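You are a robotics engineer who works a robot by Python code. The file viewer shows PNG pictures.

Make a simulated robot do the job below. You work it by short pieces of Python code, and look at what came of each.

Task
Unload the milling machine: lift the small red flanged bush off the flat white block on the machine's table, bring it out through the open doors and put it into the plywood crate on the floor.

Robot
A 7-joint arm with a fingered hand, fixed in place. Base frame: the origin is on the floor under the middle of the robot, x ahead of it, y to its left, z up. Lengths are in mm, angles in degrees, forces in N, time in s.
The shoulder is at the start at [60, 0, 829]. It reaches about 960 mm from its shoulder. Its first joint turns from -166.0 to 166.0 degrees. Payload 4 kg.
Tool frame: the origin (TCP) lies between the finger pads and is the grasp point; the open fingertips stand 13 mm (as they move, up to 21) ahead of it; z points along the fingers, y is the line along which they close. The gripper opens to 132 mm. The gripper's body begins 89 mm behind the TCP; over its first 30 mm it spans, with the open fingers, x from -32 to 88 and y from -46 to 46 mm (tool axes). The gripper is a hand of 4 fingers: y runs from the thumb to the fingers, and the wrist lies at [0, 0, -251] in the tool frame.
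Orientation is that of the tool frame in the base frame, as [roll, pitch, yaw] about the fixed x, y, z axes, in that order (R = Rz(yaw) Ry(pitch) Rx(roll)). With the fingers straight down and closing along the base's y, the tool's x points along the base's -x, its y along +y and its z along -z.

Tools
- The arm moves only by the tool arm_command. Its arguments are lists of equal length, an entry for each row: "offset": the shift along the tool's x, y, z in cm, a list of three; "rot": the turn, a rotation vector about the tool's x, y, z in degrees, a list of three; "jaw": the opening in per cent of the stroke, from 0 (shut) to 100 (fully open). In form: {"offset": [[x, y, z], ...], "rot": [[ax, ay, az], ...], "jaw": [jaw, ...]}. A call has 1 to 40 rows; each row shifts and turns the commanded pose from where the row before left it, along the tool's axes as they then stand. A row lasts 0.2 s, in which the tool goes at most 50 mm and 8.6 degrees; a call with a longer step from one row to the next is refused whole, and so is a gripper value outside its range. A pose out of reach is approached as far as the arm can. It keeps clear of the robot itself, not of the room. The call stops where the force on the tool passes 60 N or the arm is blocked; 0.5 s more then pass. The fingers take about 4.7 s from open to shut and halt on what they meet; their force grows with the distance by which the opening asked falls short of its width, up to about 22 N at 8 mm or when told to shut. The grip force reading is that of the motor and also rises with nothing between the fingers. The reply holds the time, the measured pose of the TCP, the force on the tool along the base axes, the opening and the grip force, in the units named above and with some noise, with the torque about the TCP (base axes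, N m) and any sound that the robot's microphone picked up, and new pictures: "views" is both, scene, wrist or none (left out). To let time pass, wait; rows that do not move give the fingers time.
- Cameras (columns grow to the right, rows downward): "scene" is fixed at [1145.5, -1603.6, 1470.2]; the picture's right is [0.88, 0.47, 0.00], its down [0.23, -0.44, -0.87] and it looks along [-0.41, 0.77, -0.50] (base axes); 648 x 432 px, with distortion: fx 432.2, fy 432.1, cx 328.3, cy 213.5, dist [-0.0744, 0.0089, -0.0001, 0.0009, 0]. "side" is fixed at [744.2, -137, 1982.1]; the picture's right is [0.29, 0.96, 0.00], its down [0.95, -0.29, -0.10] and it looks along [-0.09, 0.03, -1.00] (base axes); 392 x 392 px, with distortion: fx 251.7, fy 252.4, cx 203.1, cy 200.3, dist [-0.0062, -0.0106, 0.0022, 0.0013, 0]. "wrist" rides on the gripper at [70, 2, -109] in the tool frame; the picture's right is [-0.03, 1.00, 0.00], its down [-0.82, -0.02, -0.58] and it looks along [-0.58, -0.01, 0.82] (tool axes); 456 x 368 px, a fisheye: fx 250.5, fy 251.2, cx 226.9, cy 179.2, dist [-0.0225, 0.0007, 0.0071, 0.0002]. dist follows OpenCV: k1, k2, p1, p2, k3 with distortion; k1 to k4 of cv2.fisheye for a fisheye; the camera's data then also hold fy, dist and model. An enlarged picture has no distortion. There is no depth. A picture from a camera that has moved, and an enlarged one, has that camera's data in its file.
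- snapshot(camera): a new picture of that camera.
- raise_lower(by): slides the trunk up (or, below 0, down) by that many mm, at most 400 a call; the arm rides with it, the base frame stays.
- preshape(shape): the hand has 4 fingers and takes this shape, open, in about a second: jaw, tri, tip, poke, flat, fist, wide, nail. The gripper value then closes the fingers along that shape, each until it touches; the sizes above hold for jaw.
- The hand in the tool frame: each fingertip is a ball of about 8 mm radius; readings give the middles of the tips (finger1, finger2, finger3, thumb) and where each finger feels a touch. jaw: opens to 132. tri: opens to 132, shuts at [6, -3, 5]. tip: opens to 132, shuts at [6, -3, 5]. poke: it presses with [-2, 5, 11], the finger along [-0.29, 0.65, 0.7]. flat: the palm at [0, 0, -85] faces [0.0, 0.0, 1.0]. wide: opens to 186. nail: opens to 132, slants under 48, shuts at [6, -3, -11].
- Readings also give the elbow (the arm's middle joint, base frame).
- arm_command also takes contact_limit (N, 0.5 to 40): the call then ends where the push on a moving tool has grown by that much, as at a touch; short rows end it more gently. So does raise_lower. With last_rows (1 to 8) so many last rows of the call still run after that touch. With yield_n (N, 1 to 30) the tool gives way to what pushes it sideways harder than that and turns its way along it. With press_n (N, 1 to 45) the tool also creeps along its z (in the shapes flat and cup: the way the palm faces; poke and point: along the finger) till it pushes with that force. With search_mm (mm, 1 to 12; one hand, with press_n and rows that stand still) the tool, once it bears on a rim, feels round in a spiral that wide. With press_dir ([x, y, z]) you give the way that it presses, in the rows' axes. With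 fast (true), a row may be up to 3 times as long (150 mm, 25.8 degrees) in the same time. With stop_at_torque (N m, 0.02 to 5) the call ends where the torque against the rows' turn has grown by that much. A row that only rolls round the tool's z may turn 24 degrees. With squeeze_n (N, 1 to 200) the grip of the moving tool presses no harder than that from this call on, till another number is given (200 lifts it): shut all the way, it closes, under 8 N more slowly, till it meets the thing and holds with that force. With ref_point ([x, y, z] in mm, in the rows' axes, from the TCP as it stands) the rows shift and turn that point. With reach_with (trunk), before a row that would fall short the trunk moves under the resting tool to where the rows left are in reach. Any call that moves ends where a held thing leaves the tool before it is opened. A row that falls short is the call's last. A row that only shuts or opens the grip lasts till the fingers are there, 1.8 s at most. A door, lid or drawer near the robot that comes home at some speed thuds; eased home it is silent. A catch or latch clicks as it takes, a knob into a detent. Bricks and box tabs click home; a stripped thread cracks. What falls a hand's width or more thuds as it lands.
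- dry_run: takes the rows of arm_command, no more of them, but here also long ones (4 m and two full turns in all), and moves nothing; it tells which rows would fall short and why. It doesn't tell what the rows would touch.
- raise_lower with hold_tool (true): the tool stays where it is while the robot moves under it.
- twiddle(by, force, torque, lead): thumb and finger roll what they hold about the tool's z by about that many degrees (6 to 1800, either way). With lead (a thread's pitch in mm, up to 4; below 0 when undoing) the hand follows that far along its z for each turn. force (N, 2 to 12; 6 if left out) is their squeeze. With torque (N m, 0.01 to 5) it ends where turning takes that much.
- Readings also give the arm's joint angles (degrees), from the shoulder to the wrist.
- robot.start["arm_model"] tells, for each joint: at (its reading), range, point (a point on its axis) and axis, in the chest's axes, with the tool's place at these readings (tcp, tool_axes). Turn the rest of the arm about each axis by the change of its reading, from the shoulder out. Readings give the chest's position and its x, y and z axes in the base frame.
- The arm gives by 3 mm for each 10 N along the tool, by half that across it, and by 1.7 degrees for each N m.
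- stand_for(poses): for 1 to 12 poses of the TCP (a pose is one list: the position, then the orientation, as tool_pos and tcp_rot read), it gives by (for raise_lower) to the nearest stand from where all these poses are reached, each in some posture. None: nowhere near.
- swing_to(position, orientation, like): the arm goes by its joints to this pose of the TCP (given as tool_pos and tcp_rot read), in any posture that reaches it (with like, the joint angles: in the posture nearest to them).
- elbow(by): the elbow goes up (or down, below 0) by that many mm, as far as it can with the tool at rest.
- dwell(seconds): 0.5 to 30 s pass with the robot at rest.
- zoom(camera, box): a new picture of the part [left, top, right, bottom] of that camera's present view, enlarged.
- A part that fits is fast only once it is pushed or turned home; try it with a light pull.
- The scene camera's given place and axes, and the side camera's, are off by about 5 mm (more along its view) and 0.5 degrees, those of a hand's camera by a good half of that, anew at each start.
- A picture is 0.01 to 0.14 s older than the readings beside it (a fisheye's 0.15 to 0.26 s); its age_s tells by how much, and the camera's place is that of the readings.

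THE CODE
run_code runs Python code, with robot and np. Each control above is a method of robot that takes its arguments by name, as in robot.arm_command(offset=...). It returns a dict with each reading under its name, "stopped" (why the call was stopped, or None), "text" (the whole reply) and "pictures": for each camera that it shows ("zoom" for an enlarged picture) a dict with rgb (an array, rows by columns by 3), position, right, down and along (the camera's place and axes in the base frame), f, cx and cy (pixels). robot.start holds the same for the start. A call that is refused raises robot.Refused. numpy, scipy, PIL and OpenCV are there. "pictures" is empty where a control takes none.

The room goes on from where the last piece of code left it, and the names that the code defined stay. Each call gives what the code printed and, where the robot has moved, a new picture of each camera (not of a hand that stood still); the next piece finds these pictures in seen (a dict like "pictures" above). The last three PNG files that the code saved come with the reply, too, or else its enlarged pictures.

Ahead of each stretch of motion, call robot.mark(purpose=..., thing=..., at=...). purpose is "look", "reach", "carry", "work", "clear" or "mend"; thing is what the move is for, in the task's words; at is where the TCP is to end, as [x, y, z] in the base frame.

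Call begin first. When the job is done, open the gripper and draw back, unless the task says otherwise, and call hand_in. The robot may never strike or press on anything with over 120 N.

Request:
begin()

```text
The code runs in /workdir/runs/start0.
time_s: 0.0
tool_pos: [365.7, -322.3, 1041.0]
tcp_rot: [-180.0, 0.0, -179.9]
wrist_force: [-0.2, -0.3, 0.2]
moment: [-0.02, -0.01, 0.02]
width: 132.0
gripper_force: 0.0
shape: jaw
fingertips: [[17.1, 73.5, 4.8], [-17.4, 73.9, 4.8], [-18.3, -73.8, 4.9], [17.4, -73.4, 5.9]]
joint angles: [50.7, 15.4, 6.0, 60.6, -1.6, 104.0, -135.3]
elbow: [148.0, -98.8, 1176.9]
trunk travel left (down, up): [-274.0, 316.0]
chest position: [-0.6, -0.1, 827.6]
chest axes: [[1.0, 0.0001, -0.0001], [-0.0001, 1.0, 0.0], [0.0001, 0.0, 1.0]]
at 0 s; pictures: scene, wrist, side
```

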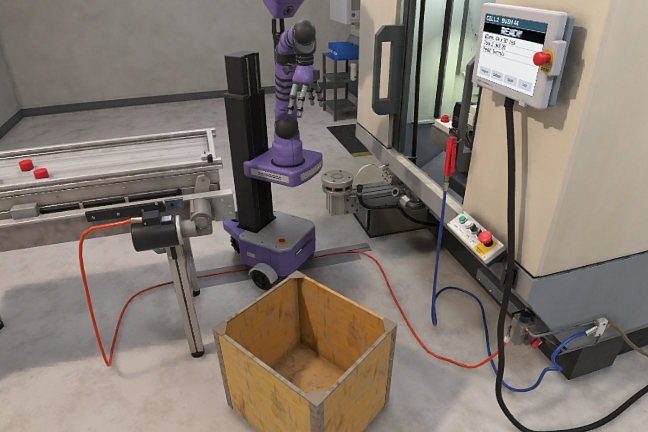

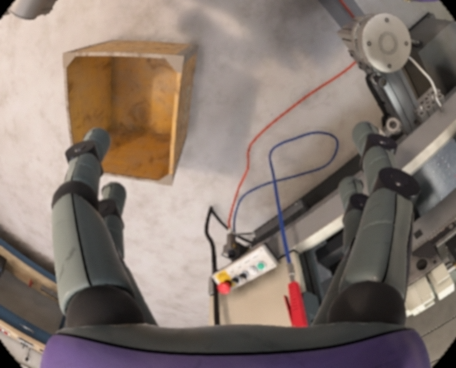

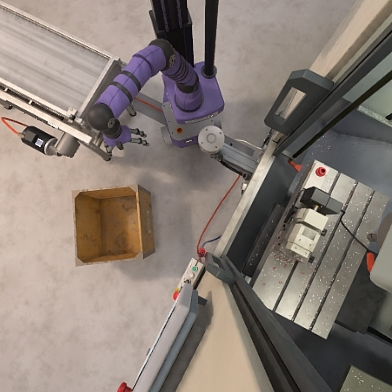

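```python
import numpy as np
from PIL import Image
print(robot.start.keys())
print(robot.start['arm_model'])
for k,v in robot.start['pictures'].items():
    print(k,{a:(b if a!='rgb' else b.shape) for a,b in v.items()})
z1=robot.zoom(camera='side',box=[290,140,355,205])
z2=robot.zoom(camera='scene',box=[400,85,508,157])
z3=robot.zoom(camera='side',box=[180,60,392,360])
for z in (z1,z2,z3): print({a:(b if a!='rgb' else b.shape) for a,b in z['pictures']['zoom'].items()})
```

```text
dict_keys(['stopped', 'text', 'time_s', 'tool_pos', 'tcp_rot', 'wrist_force', 'moment', 'width', 'gripper_force', 'shape', 'fingertips', 'joint angles', 'elbow', 'trunk travel left (down, up)', 'chest position', 'chest axes', 'pictures', 'arm_model'])
{'at': [50.68, 15.39, 5.96, 60.64, -1.63, 104.05, -135.33], 'range': [[-164.0, 164.0], [-84.0, 118.0], [-147.0, 147.0], [2.0, 147.0], [-164.0, 164.0], [-115.0, 115.0], [-172.0, 172.0]], 'point': [[59.9, 0.0, -165.4], [59.9, 0.0, 0.2], [78.5, -22.7, 107.1], [147.8, -101.2, 346.7], [212.7, -168.4, 408.7], [366.0, -323.4, 463.3], [366.0, -323.4, 393.3]], 'axis': [[0.0001, 0.0, -1.0], [0.7736, 0.6337, 0.0001], [0.168, -0.2053, 0.9642], [0.706, 0.7077, 0.0277], [0.682, -0.6898, 0.2429], [0.7111, 0.7031, 0.0001], [0.0002, -0.0001, -1.0]], 'slides': [False, False, False, False, False, False, False], 'tcp': [366.0, -323.4, 212.0], 'tool_axes': [[-1.0, -0.0001, -0.0002], [-0.0001, 1.0, -0.0001], [0.0002, -0.0001, -1.0]]}
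scene {'position': array([ 1145.5, -1603.6,  1470.2]), 'right': array([0.883 , 0.4694, 0.    ]), 'down': array([ 0.2339, -0.4399, -0.867 ]), 'along': array([-0.407 ,  0.7656, -0.4982]), 'f': 432.2, 'cx': 328.3, 'cy': 213.5, 'fy': 432.1, 'dist': array([-0.0744,  0.0089, -0.0001,  0.0009,  0.    ]), 'model': 'radial', 'age_s': 0.055, 'rgb': (432, 648, 3)}
wrist {'position': array([ 296.5, -322.7, 1148.5]), 'right': array([ 0.0265,  0.9997, -0.0027]), 'down': array([ 0.8157, -0.0201,  0.5782]), 'along': array([ 0.5779, -0.0176, -0.8159]), 'f': 250.5, 'cx': 226.9, 'cy': 179.2, 'fy': 251.2, 'dist': array([-0.0225,  0.0007,  0.0071,  0.0002]), 'model': 'fisheye', 'age_s': 0.211, 'rgb': (368, 456, 3)}
side {'position': array([ 744.2, -137. , 1982.1]), 'right': array([0.295 , 0.9555, 0.    ]), 'down': array([ 0.9508, -0.2935, -0.0986]), 'along': array([-0.0942,  0.0291, -0.9951]), 'f': 251.7, 'cx': 203.1, 'cy': 200.3, 'fy': 252.4, 'dist': array([-0.0062, -0.0106,  0.0022,  0.0013,  0.    ]), 'model': 'radial', 'age_s': 0.089, 'rgb': (392, 392, 3)}
{'position': array([ 744.2, -137. , 1982.1]), 'right': array([0.295 , 0.9555, 0.    ]), 'down': array([ 0.9508, -0.2935, -0.0986]), 'along': array([-0.0942,  0.0291, -0.9951]), 'f': 1505.9, 'cx': -519.8, 'cy': 363.5, 'age_s': 0.089, 'rgb': (392, 392, 3)}
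{'position': array([ 1145.5, -1603.6,  1470.2]), 'right': array([0.883 , 0.4694, 0.    ]), 'down': array([ 0.2339, -0.4399, -0.867 ]), 'along': array([-0.407 ,  0.7656, -0.4982]), 'f': 2521.7, 'cx': -419.8, 'cy': 765.6, 'age_s': 0.055, 'rgb': (436, 648, 3)}
{'position': array([ 744.2, -137. , 1982.1]), 'right': array([0.295 , 0.9555, 0.    ]), 'down': array([ 0.9508, -0.2935, -0.0986]), 'along': array([-0.0942,  0.0291, -0.9951]), 'f': 325.5, 'cx': 116.9, 'cy': 184.3, 'age_s': 0.089, 'rgb': (392, 392, 3)}
at 0 s; pictures: 002_zoom.png, 003_zoom.png, 004_zoom.png
```

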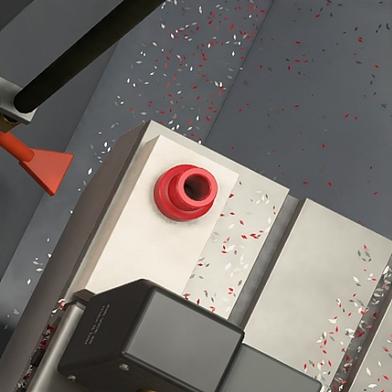

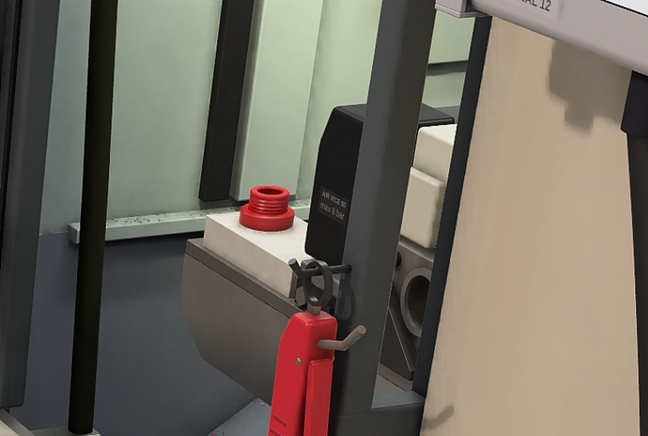

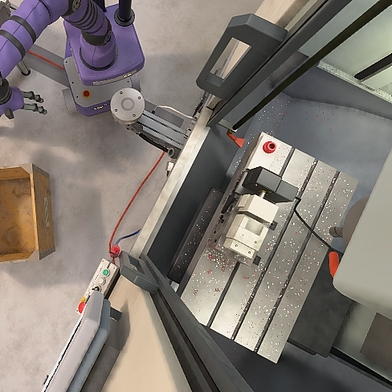

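```python
import cv2
def ray(p,u,v):
    if 'dist' in p and p.get('model')=='fisheye':
        K=np.array([[p['f'],0,p['cx']],[0,p['fy'],p['cy']],[0,0,1]])
        x,y=cv2.fisheye.undistortPoints(np.array([[[u,v]]],float),K,np.array(p['dist'],float)).ravel()
    elif 'dist' in p:
        K=np.array([[p['f'],0,p['cx']],[0,p['fy'],p['cy']],[0,0,1]])
        x,y=cv2.undistortPoints(np.array([[[u,v]]],float),K,np.array(p['dist'],float)).ravel()
    else:
        x,y=(u-p['cx'])/p['f'],(v-p['cy'])/p['f']
    d=np.array(p['right'])*x+np.array(p['down'])*y+np.array(p['along'])
    return np.array(p['position'],float),d/np.linalg.norm(d)
def tri(*rs):
    A=np.zeros((3,3));b=np.zeros(3)
    for o,d in rs:
        M=np.eye(3)-np.outer(d,d);A+=M;b+=M@o
    X=np.linalg.solve(A,b)
    return X,[float(np.linalg.norm(np.cross(X-o,d))) for o,d in rs]
def atz(r,z):
    o,d=r;return o+d*(z-o[2])/d[2]
def proj(p,X):
    X=np.atleast_2d(np.array(X,float))-p['position']
    c=np.stack([X@p['right'],X@p['down'],X@p['along']],1)
    if 'dist' in p:
        K=np.array([[p['f'],0,p['cx']],[0,p['fy'],p['cy']],[0,0,1]])
        if p['model']=='fisheye':
            return cv2.fisheye.projectPoints(c[None],np.zeros(3),np.zeros(3),K,np.array(p['dist'],float))[0].reshape(-1,2)
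        return cv2.projectPoints(c,np.zeros(3),np.zeros(3),K,np.array(p['dist'],float))[0].reshape(-1,2)
    return np.stack([c[:,0]/c[:,2]*p['f']+p['cx'],c[:,1]/c[:,2]*p['f']+p['cy']],1)
P1=z1['pictures']['zoom'];P2=z2['pictures']['zoom'];P3=z3['pictures']['zoom']
np.set_printoptions(precision=1,suppress=True)
print('top',tri(ray(P1,197,187),ray(P2,270,191)))
print('block corner far-left',tri(ray(P1,160,135),ray(P2,206,215)))
def Z(cam,box,name=None,s=2):
    p=robot.zoom(camera=cam,box=box)['pictures']['zoom']
    if name:
        Image.fromarray(p['rgb']).resize((p['rgb'].shape[1]*s,p['rgb'].shape[0]*s),Image.LANCZOS).save(name)
    return p
A1=Z('scene',[330,0,600,220],'a1.png')
A2=Z('side',[240,50,370,180],'a2.png',3)
A3=Z('side',[170,190,310,330],'a3.png',3)
```

```text
top (array([679.1, 466.1, 843. ]), [10.781660594290942, 10.78166059429116])
block corner far-left (array([629. , 466.8, 815.3]), [10.466449213788863, 10.466449213789222])
at 0 s; pictures: a1.png, a2.png, a3.png
```

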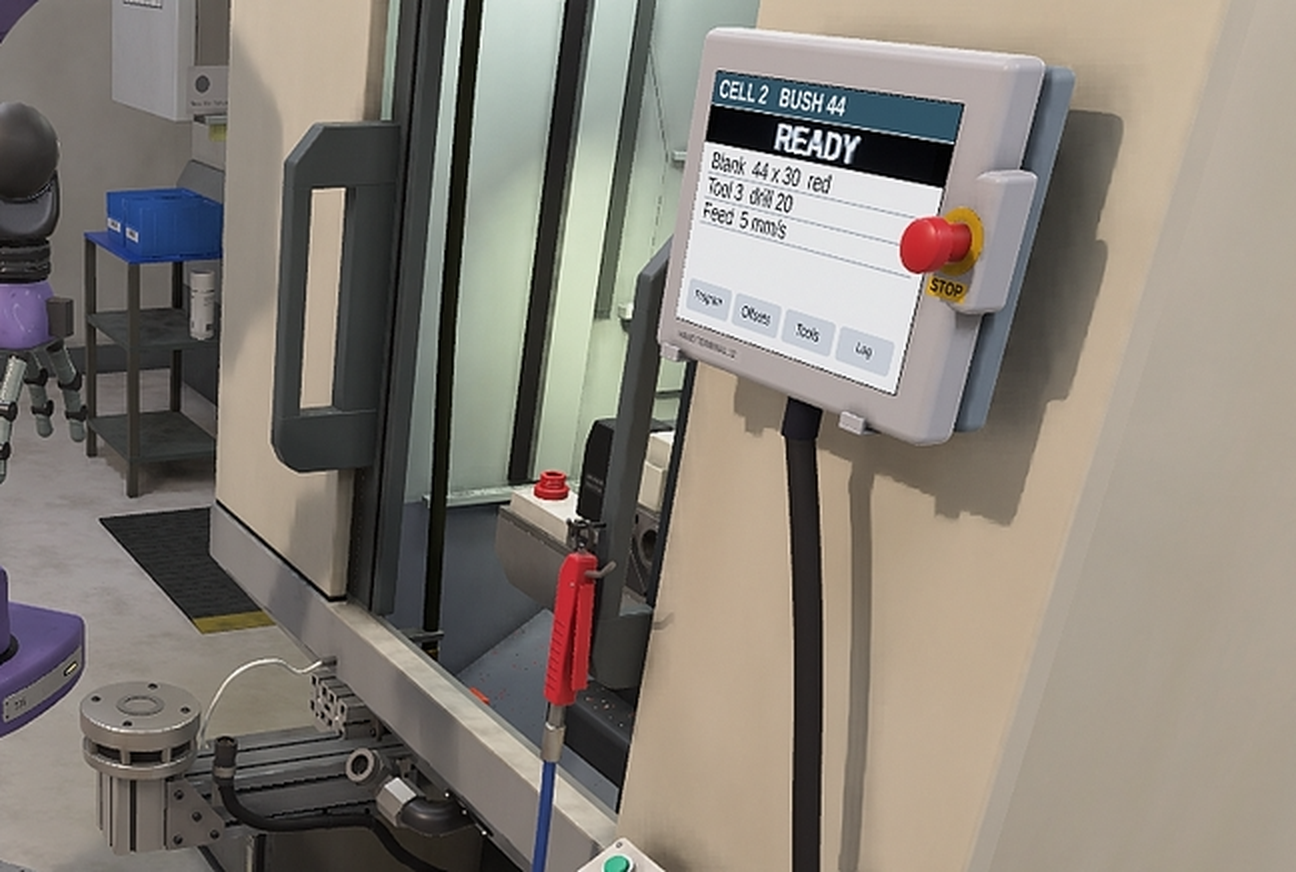

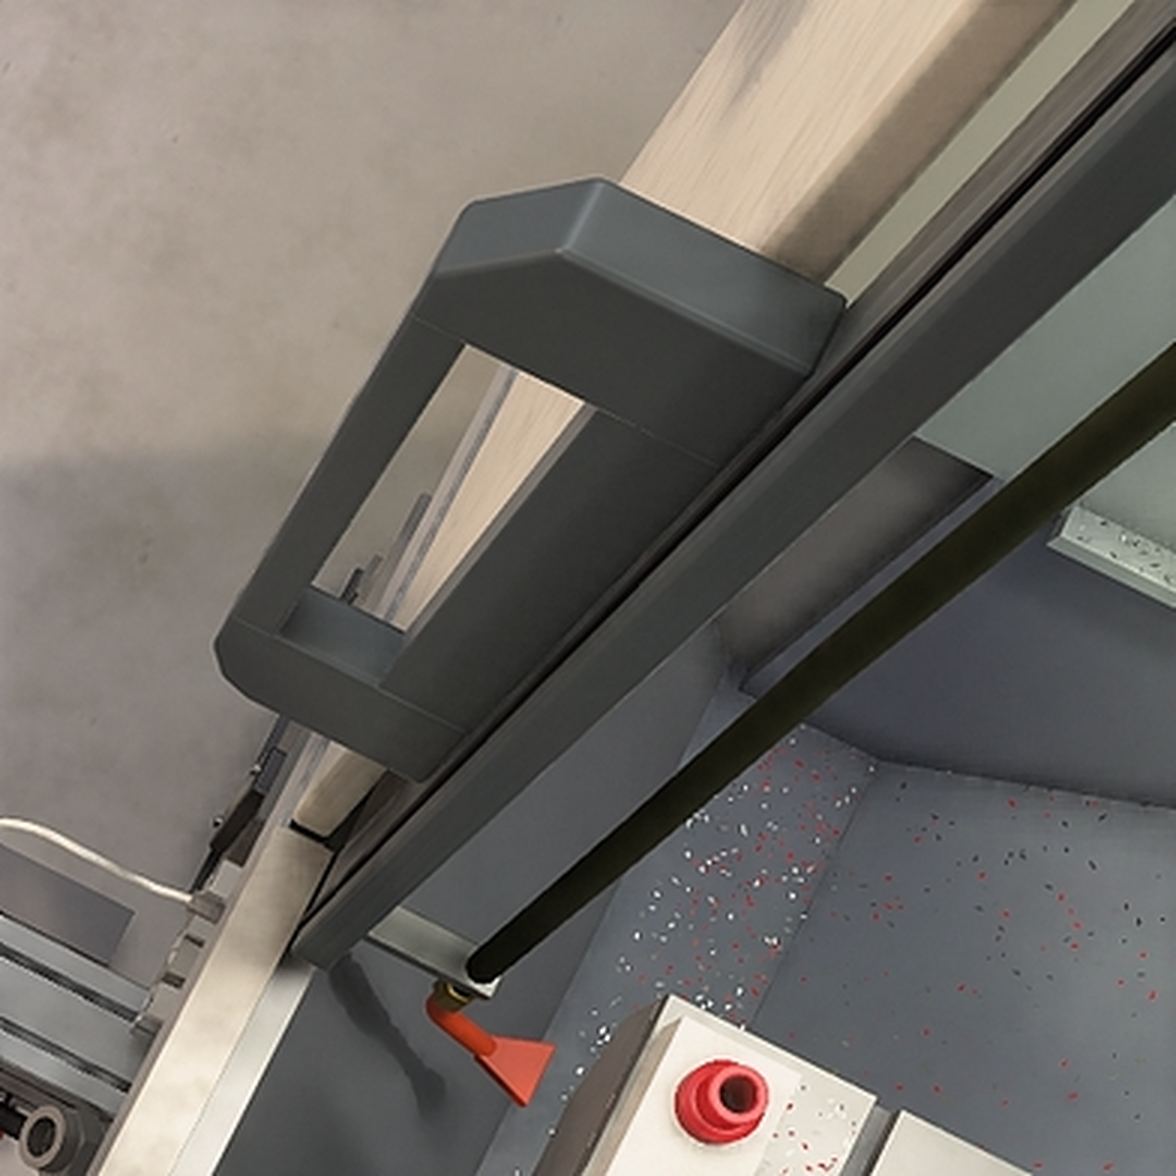

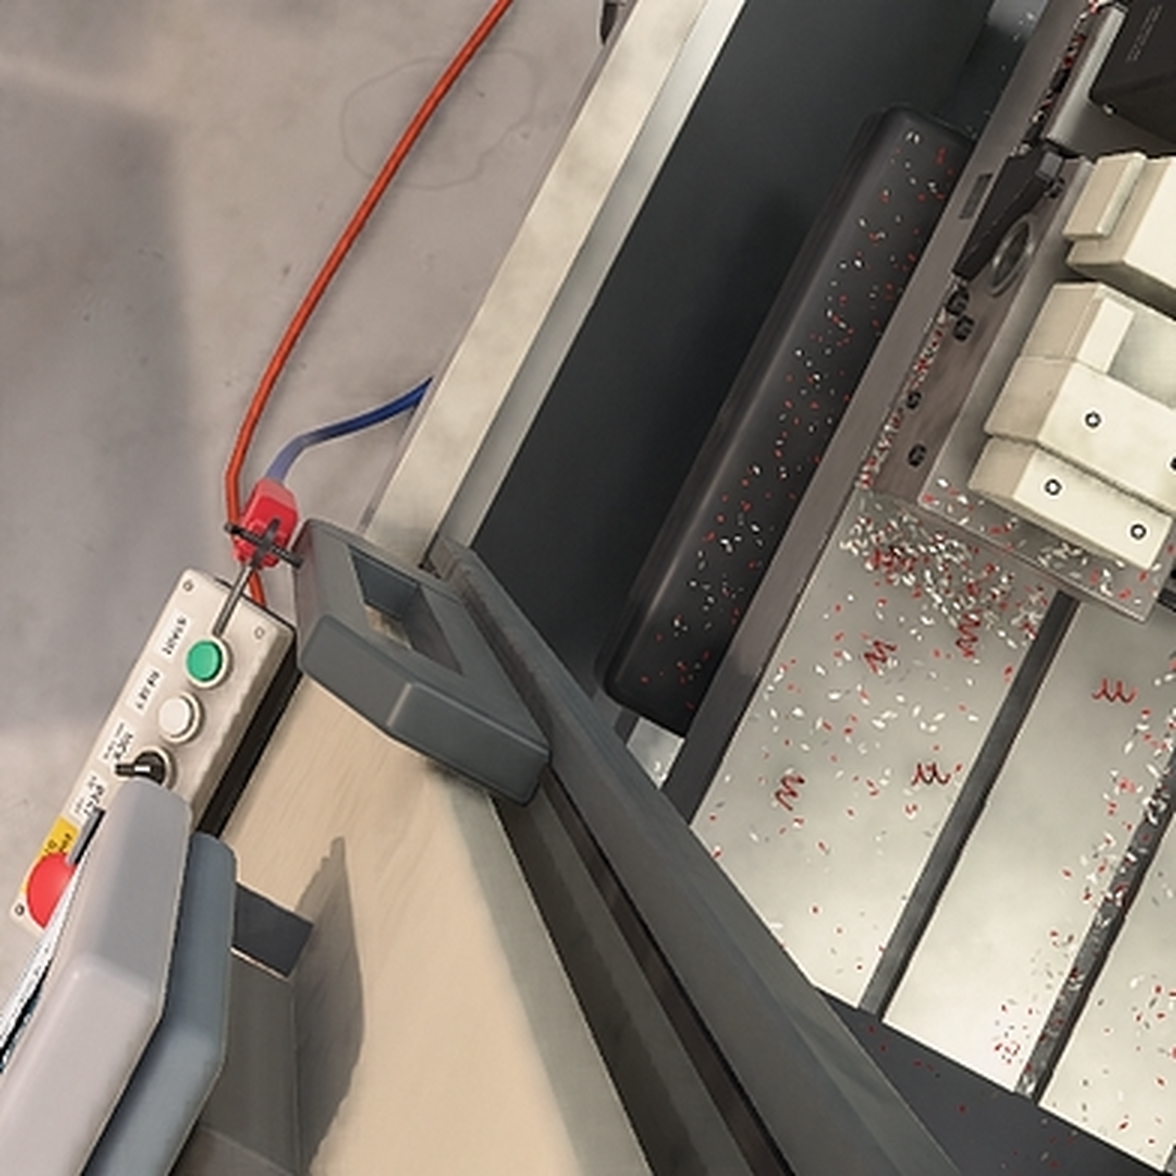

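```python
B1=Z('scene',[190,260,430,432],'b1.png',2)
B2=Z('side',[60,170,170,280],'b2.png',3)
B3=Z('wrist',[50,25,220,195],'b3.png',3)
```

```text
at 0 s; pictures: b1.png, b2.png, b3.png
```

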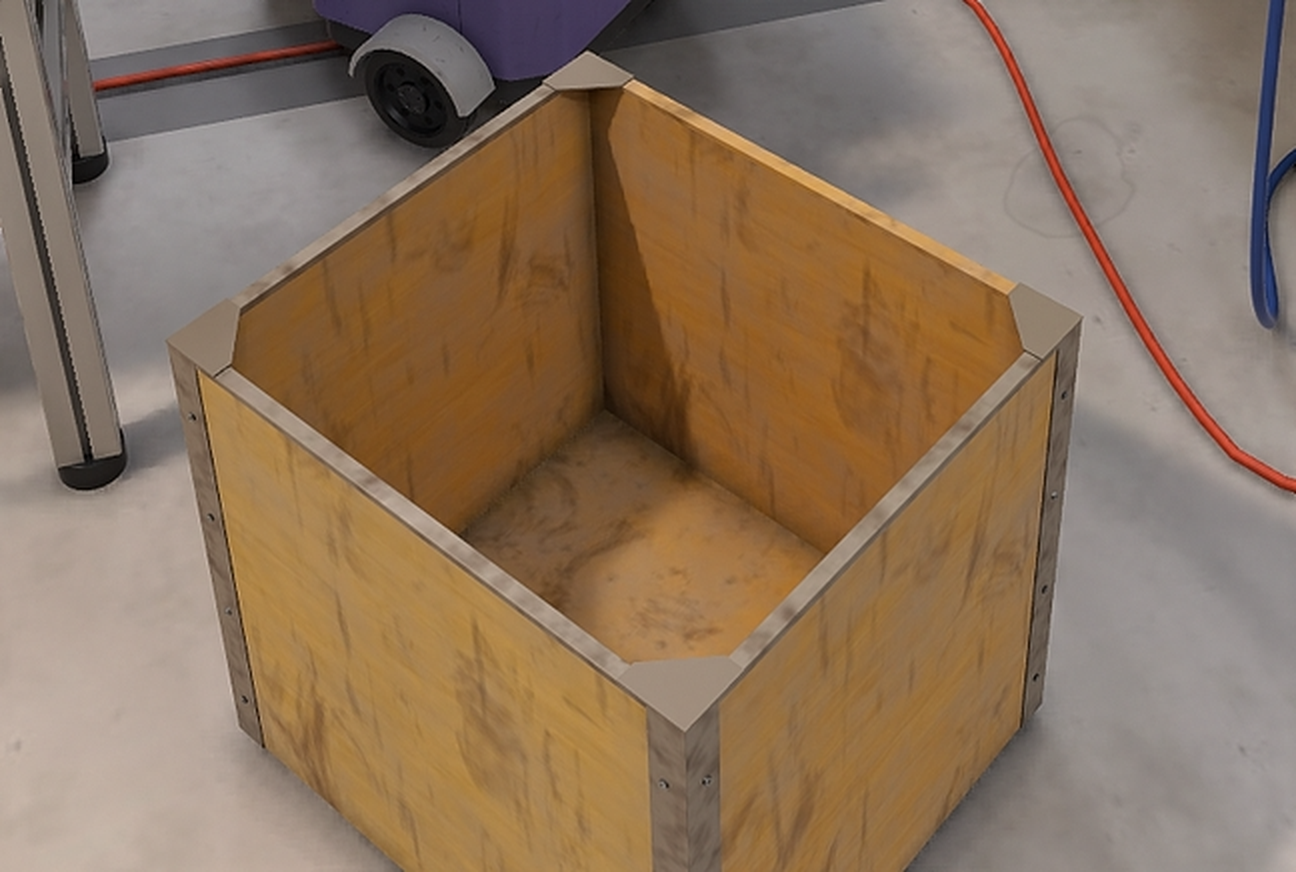

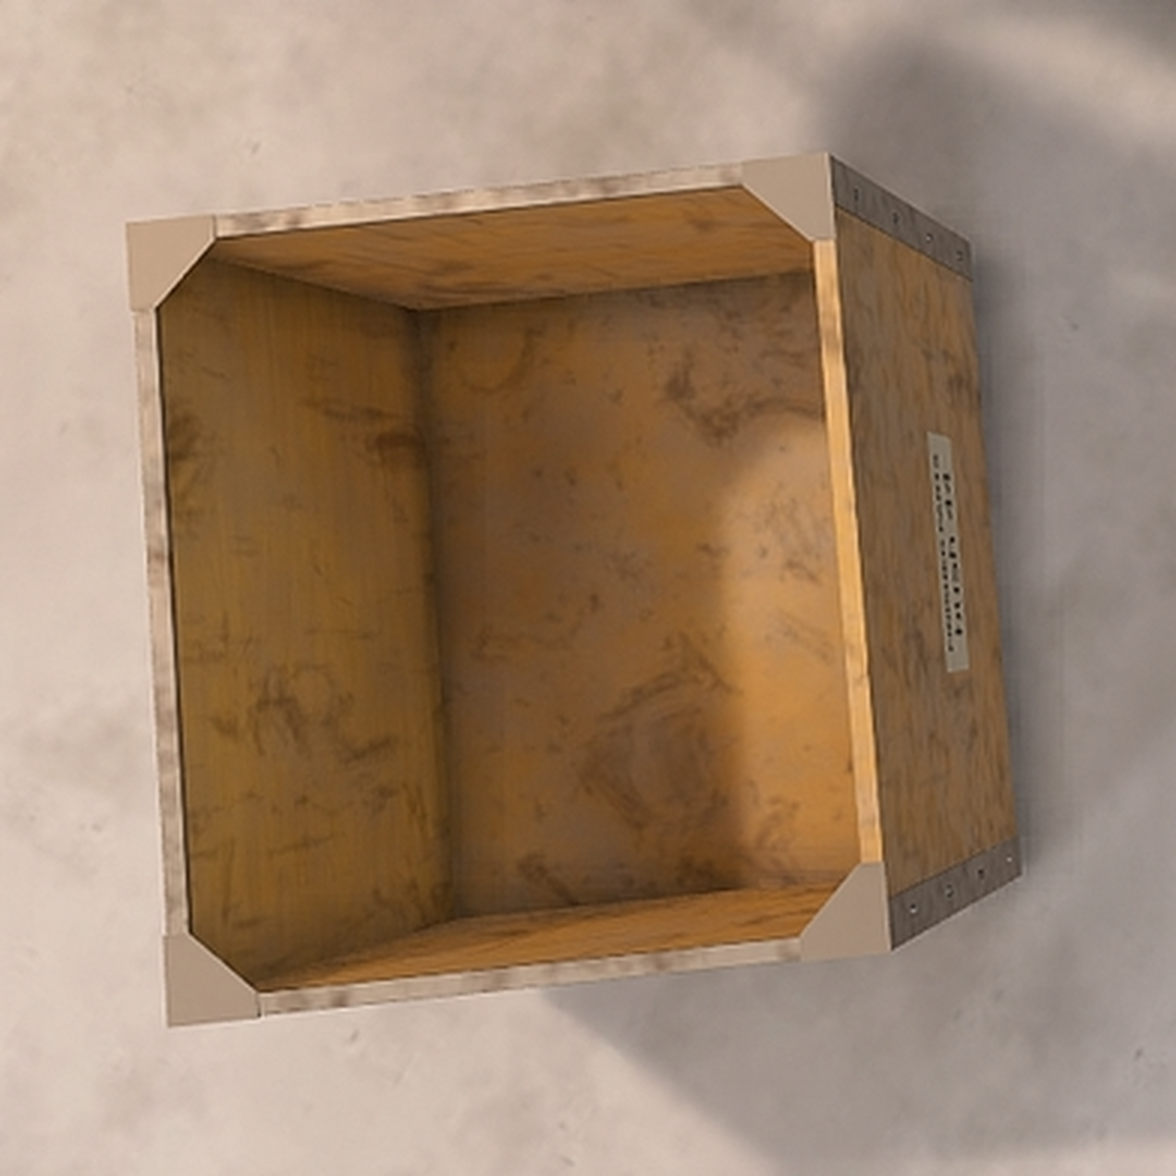

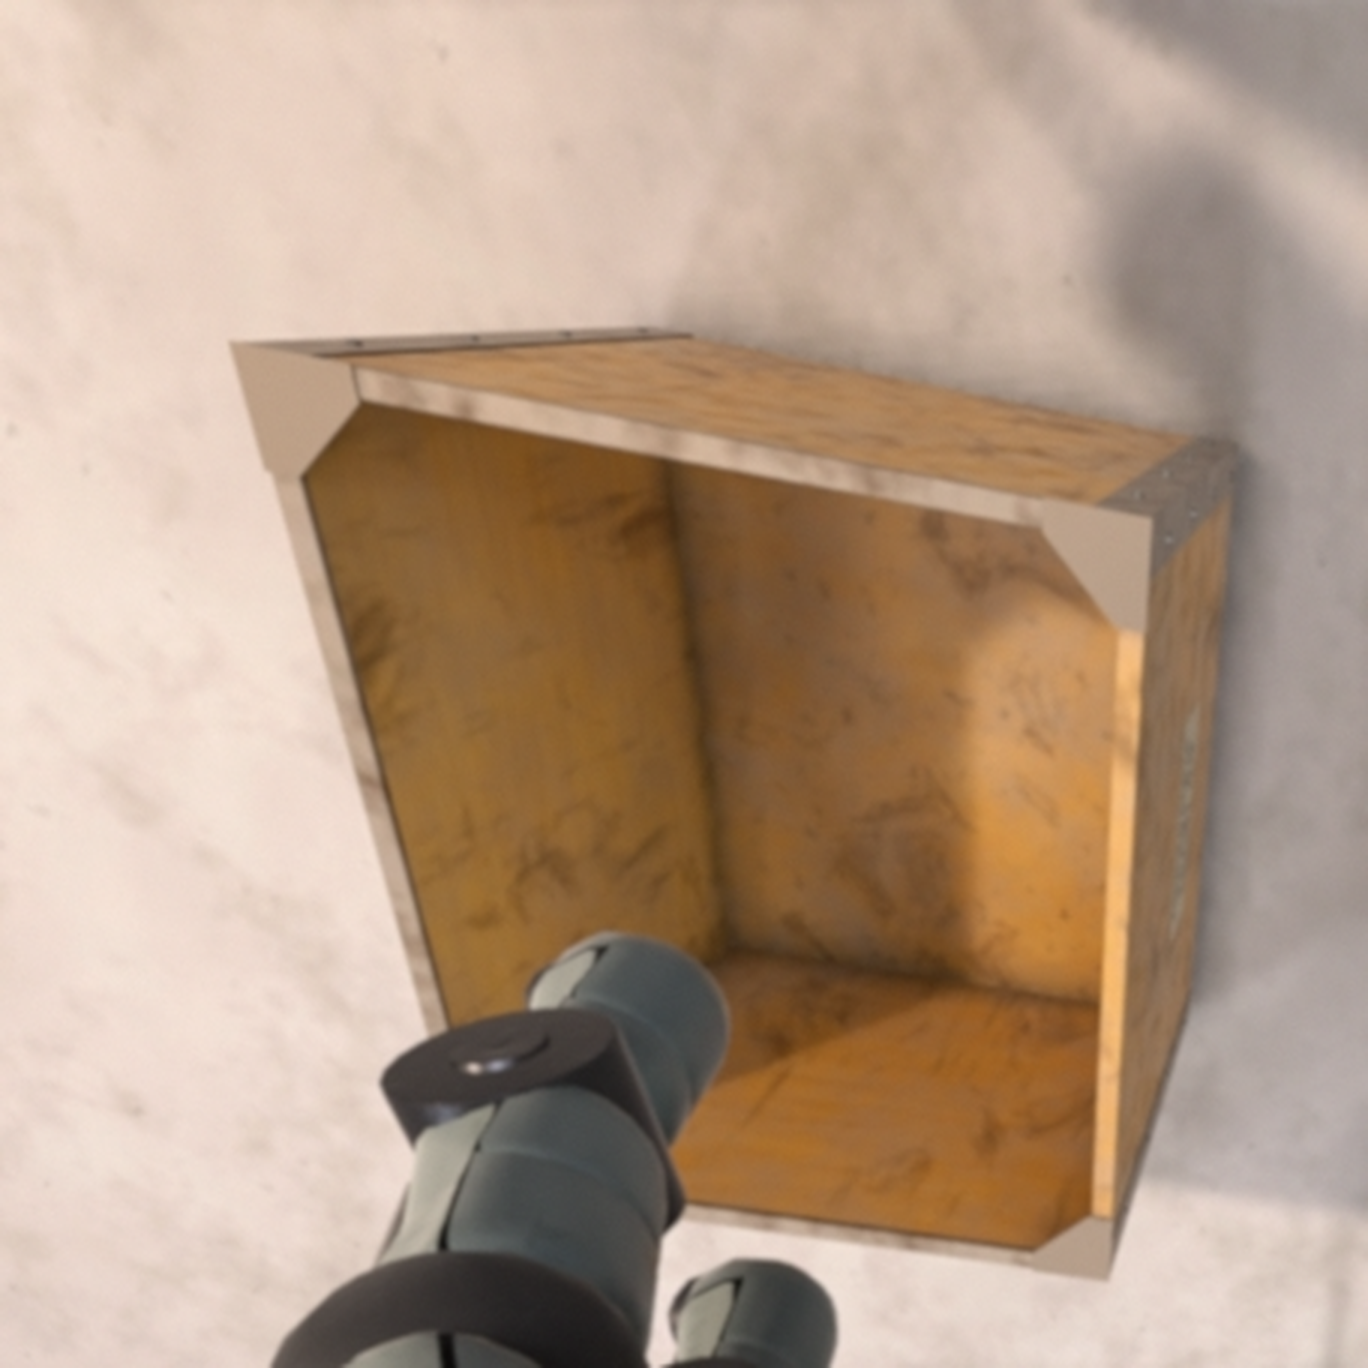

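```python
C1=Z('scene',[420,195,528,267],'c1.png',2)
C2=Z('side',[155,240,220,305],'c2.png',3)
C3=Z('wrist',[205,230,295,310],'c3.png',3)
```

```text
at 0 s; pictures: c1.png, c2.png, c3.png
```

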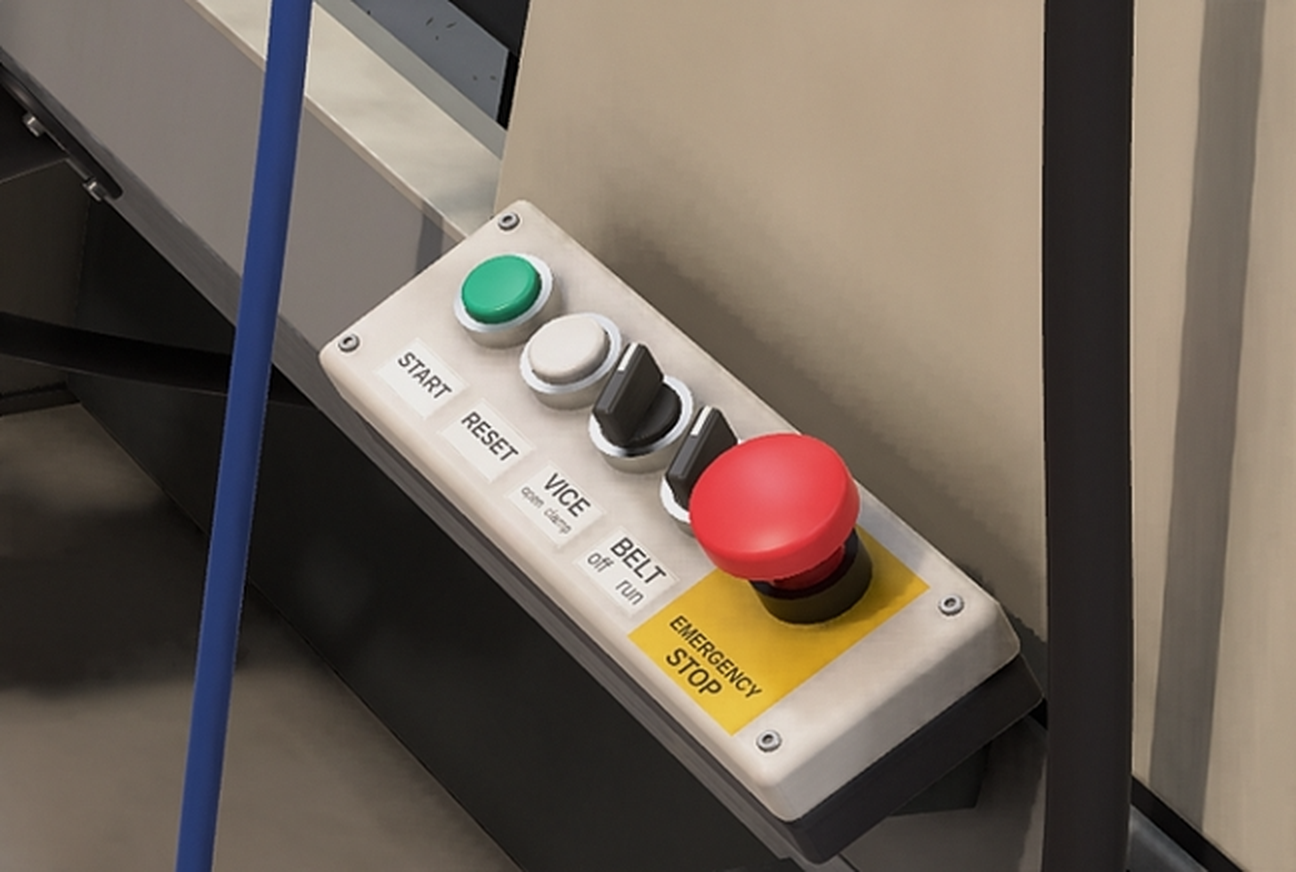

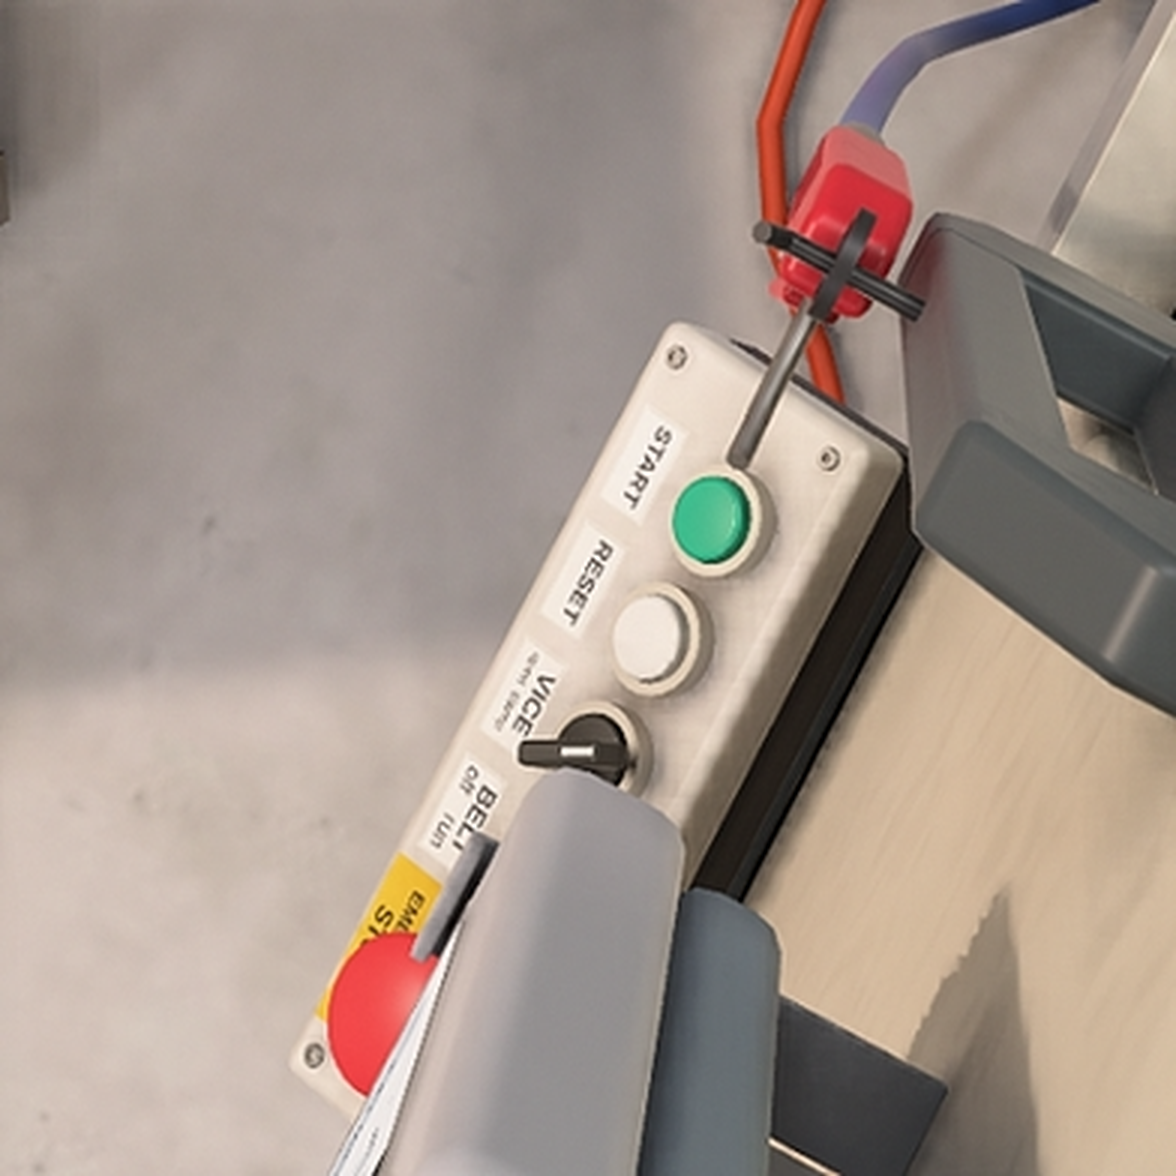

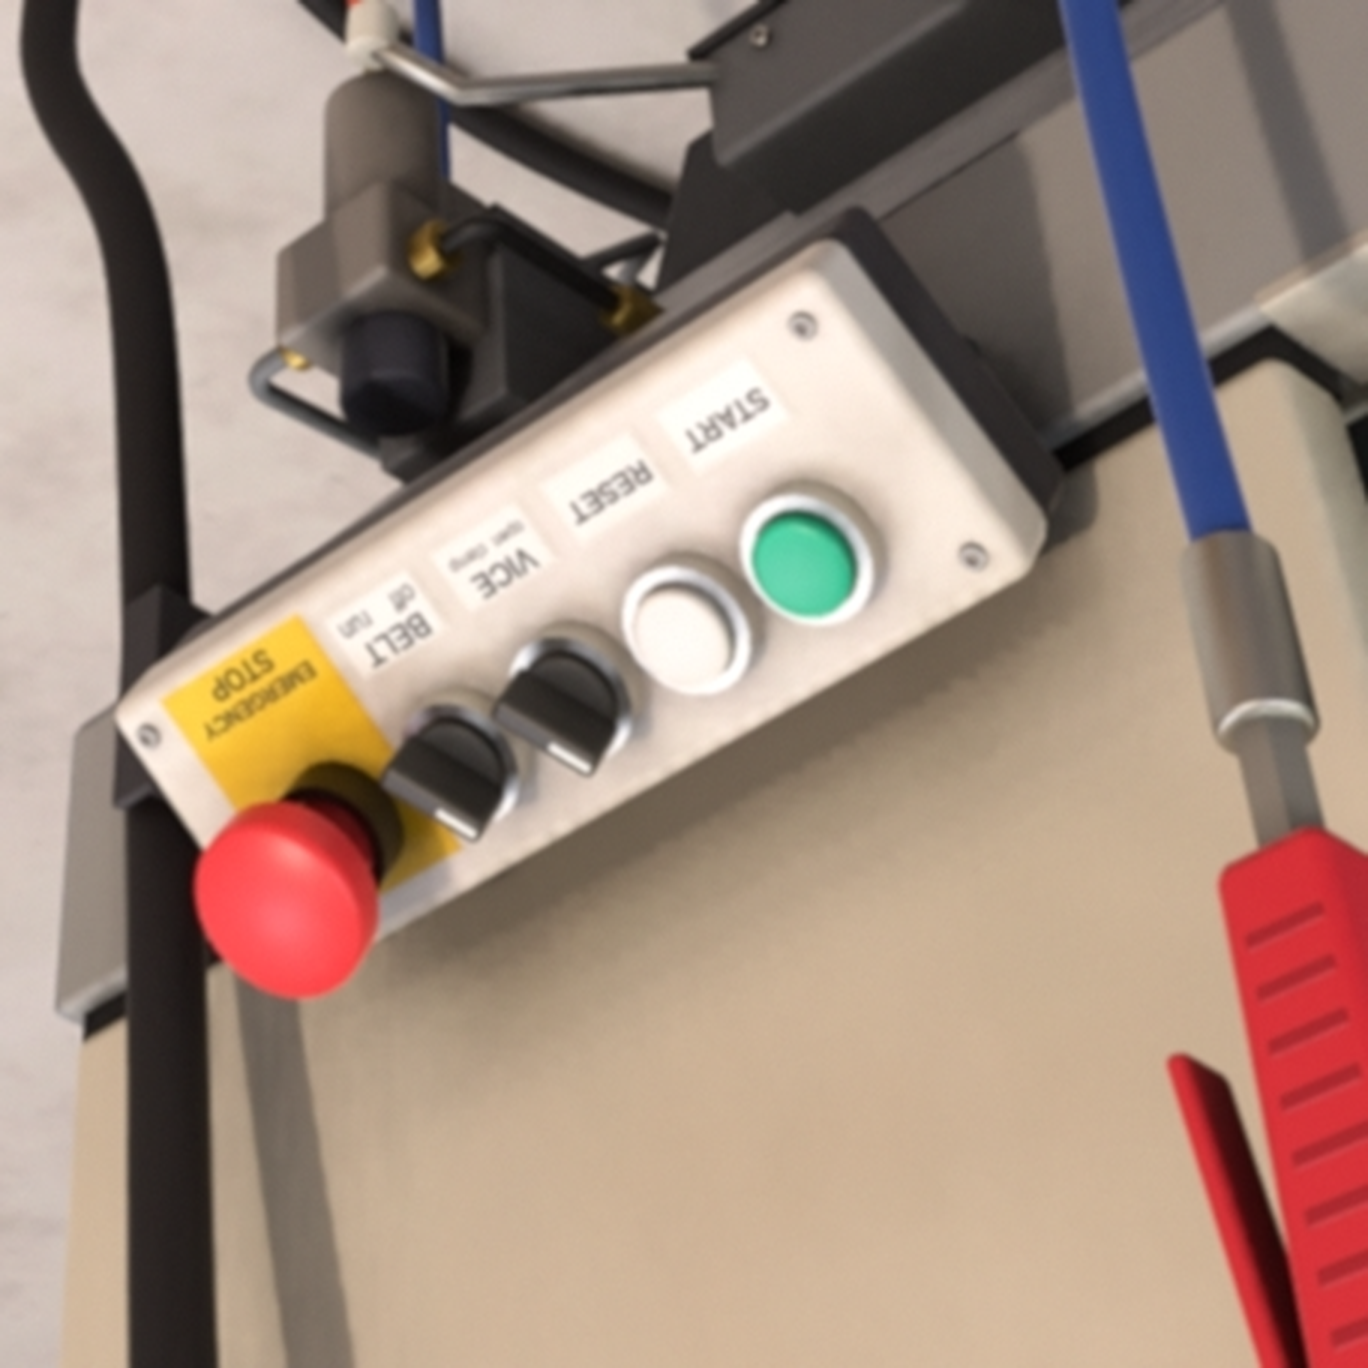

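```python
D1=Z('scene',[300,150,408,222],'d1.png',2)
D2=Z('side',[170,105,235,170],'d2.png',3)
D3=Z('wrist',[340,5,430,85],'d3.png',3)
```

```text
at 0 s; pictures: d1.png, d2.png, d3.png
```

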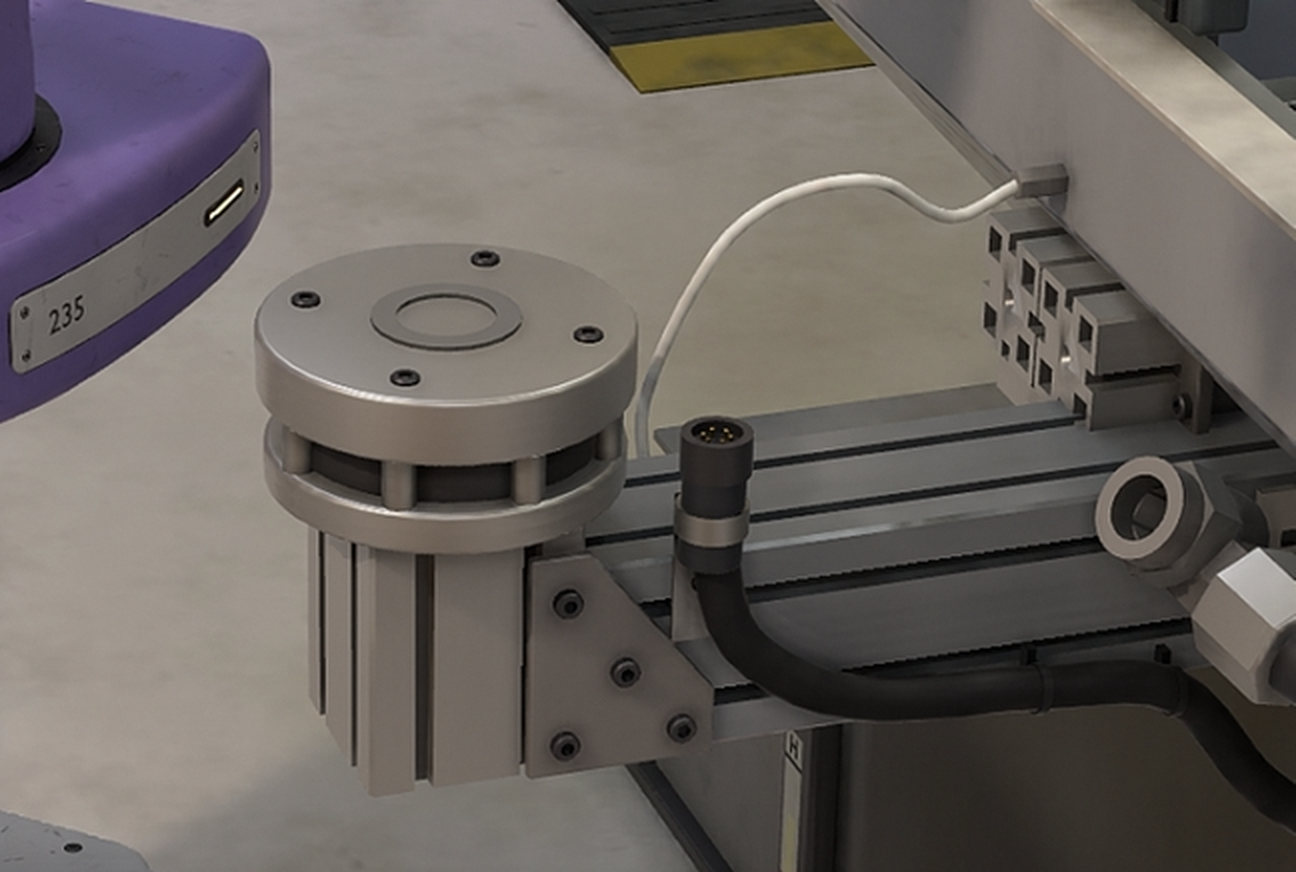

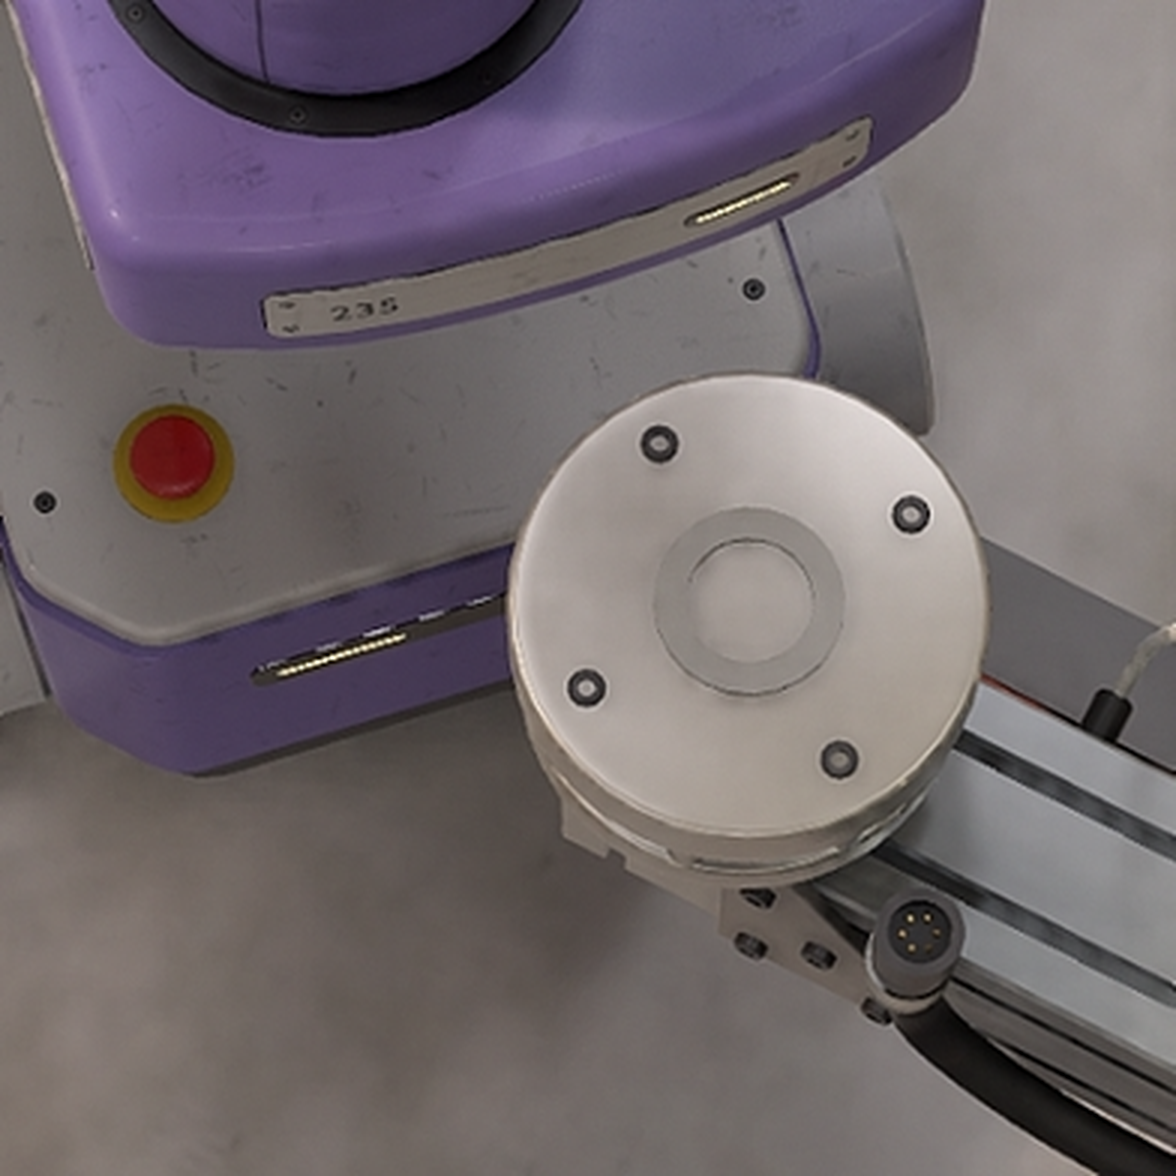

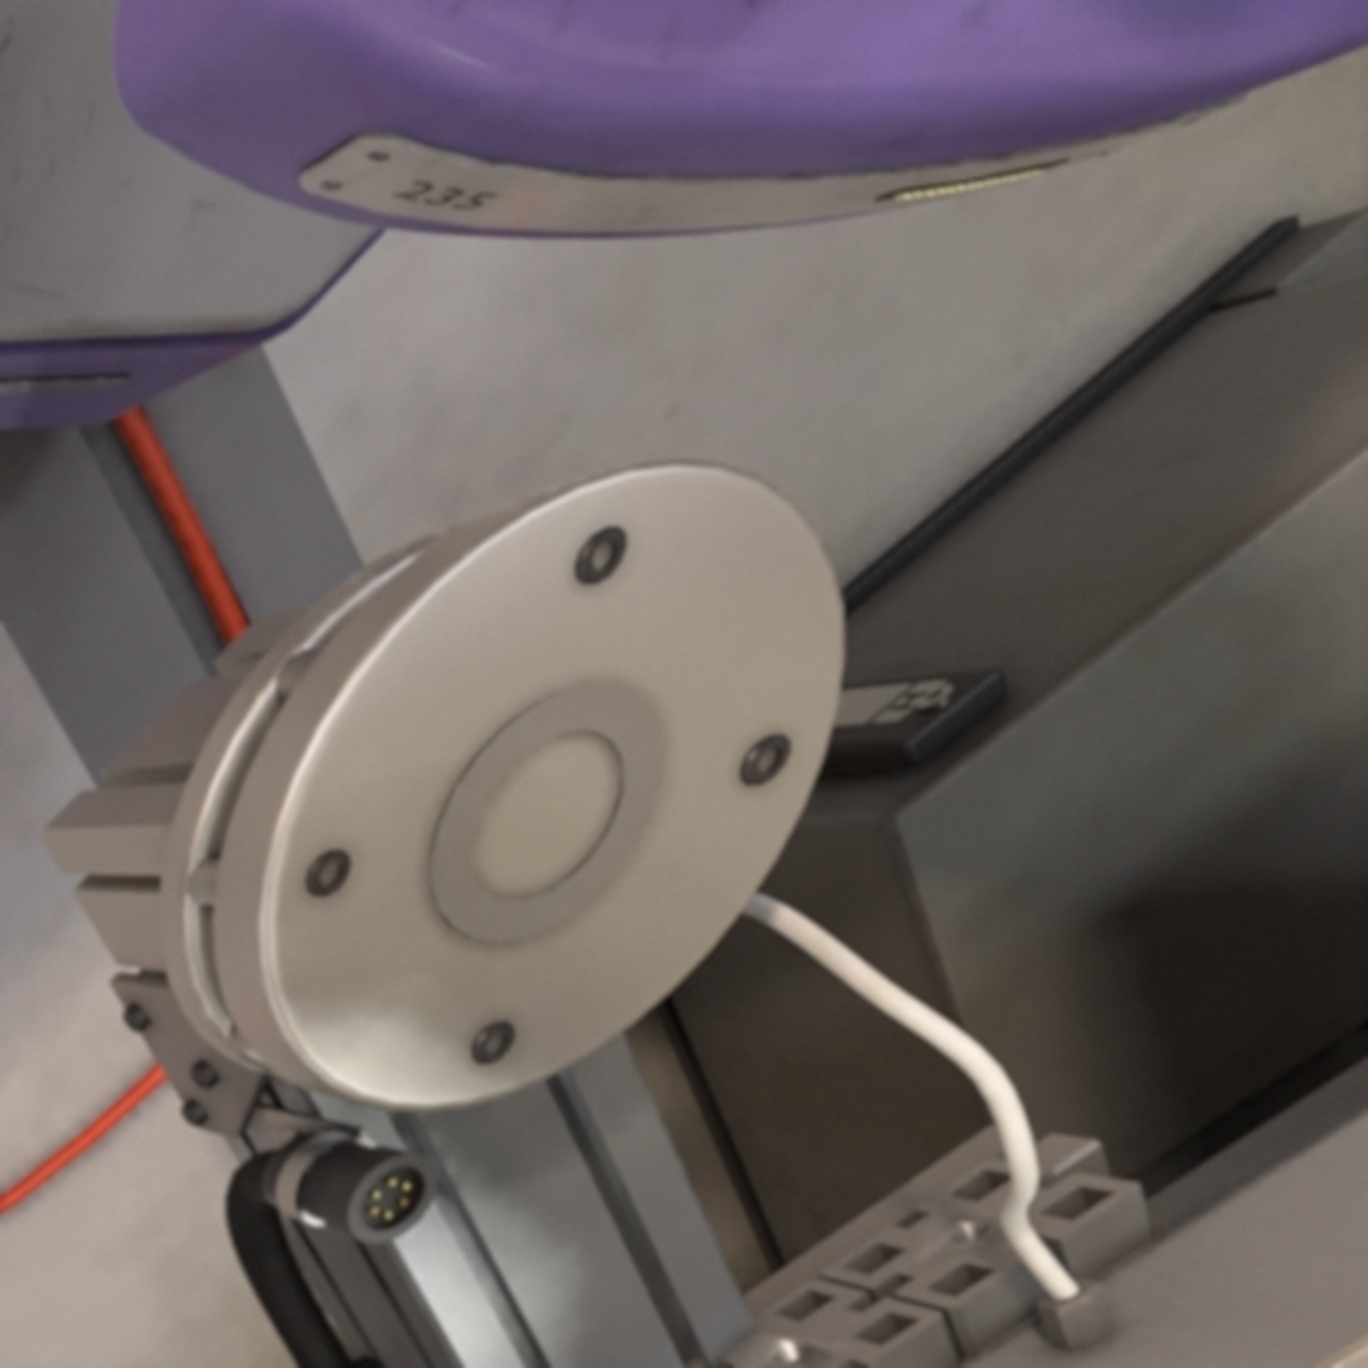

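```python
E1=Z('scene',[250,55,358,127],'e1.png',2)
E2=Z('side',[90,100,155,165],'e2.png',3)
E3=Z('side',[270,140,392,290],'e3.png',3)
```

```text
at 0 s; pictures: e1.png, e2.png, e3.png
```

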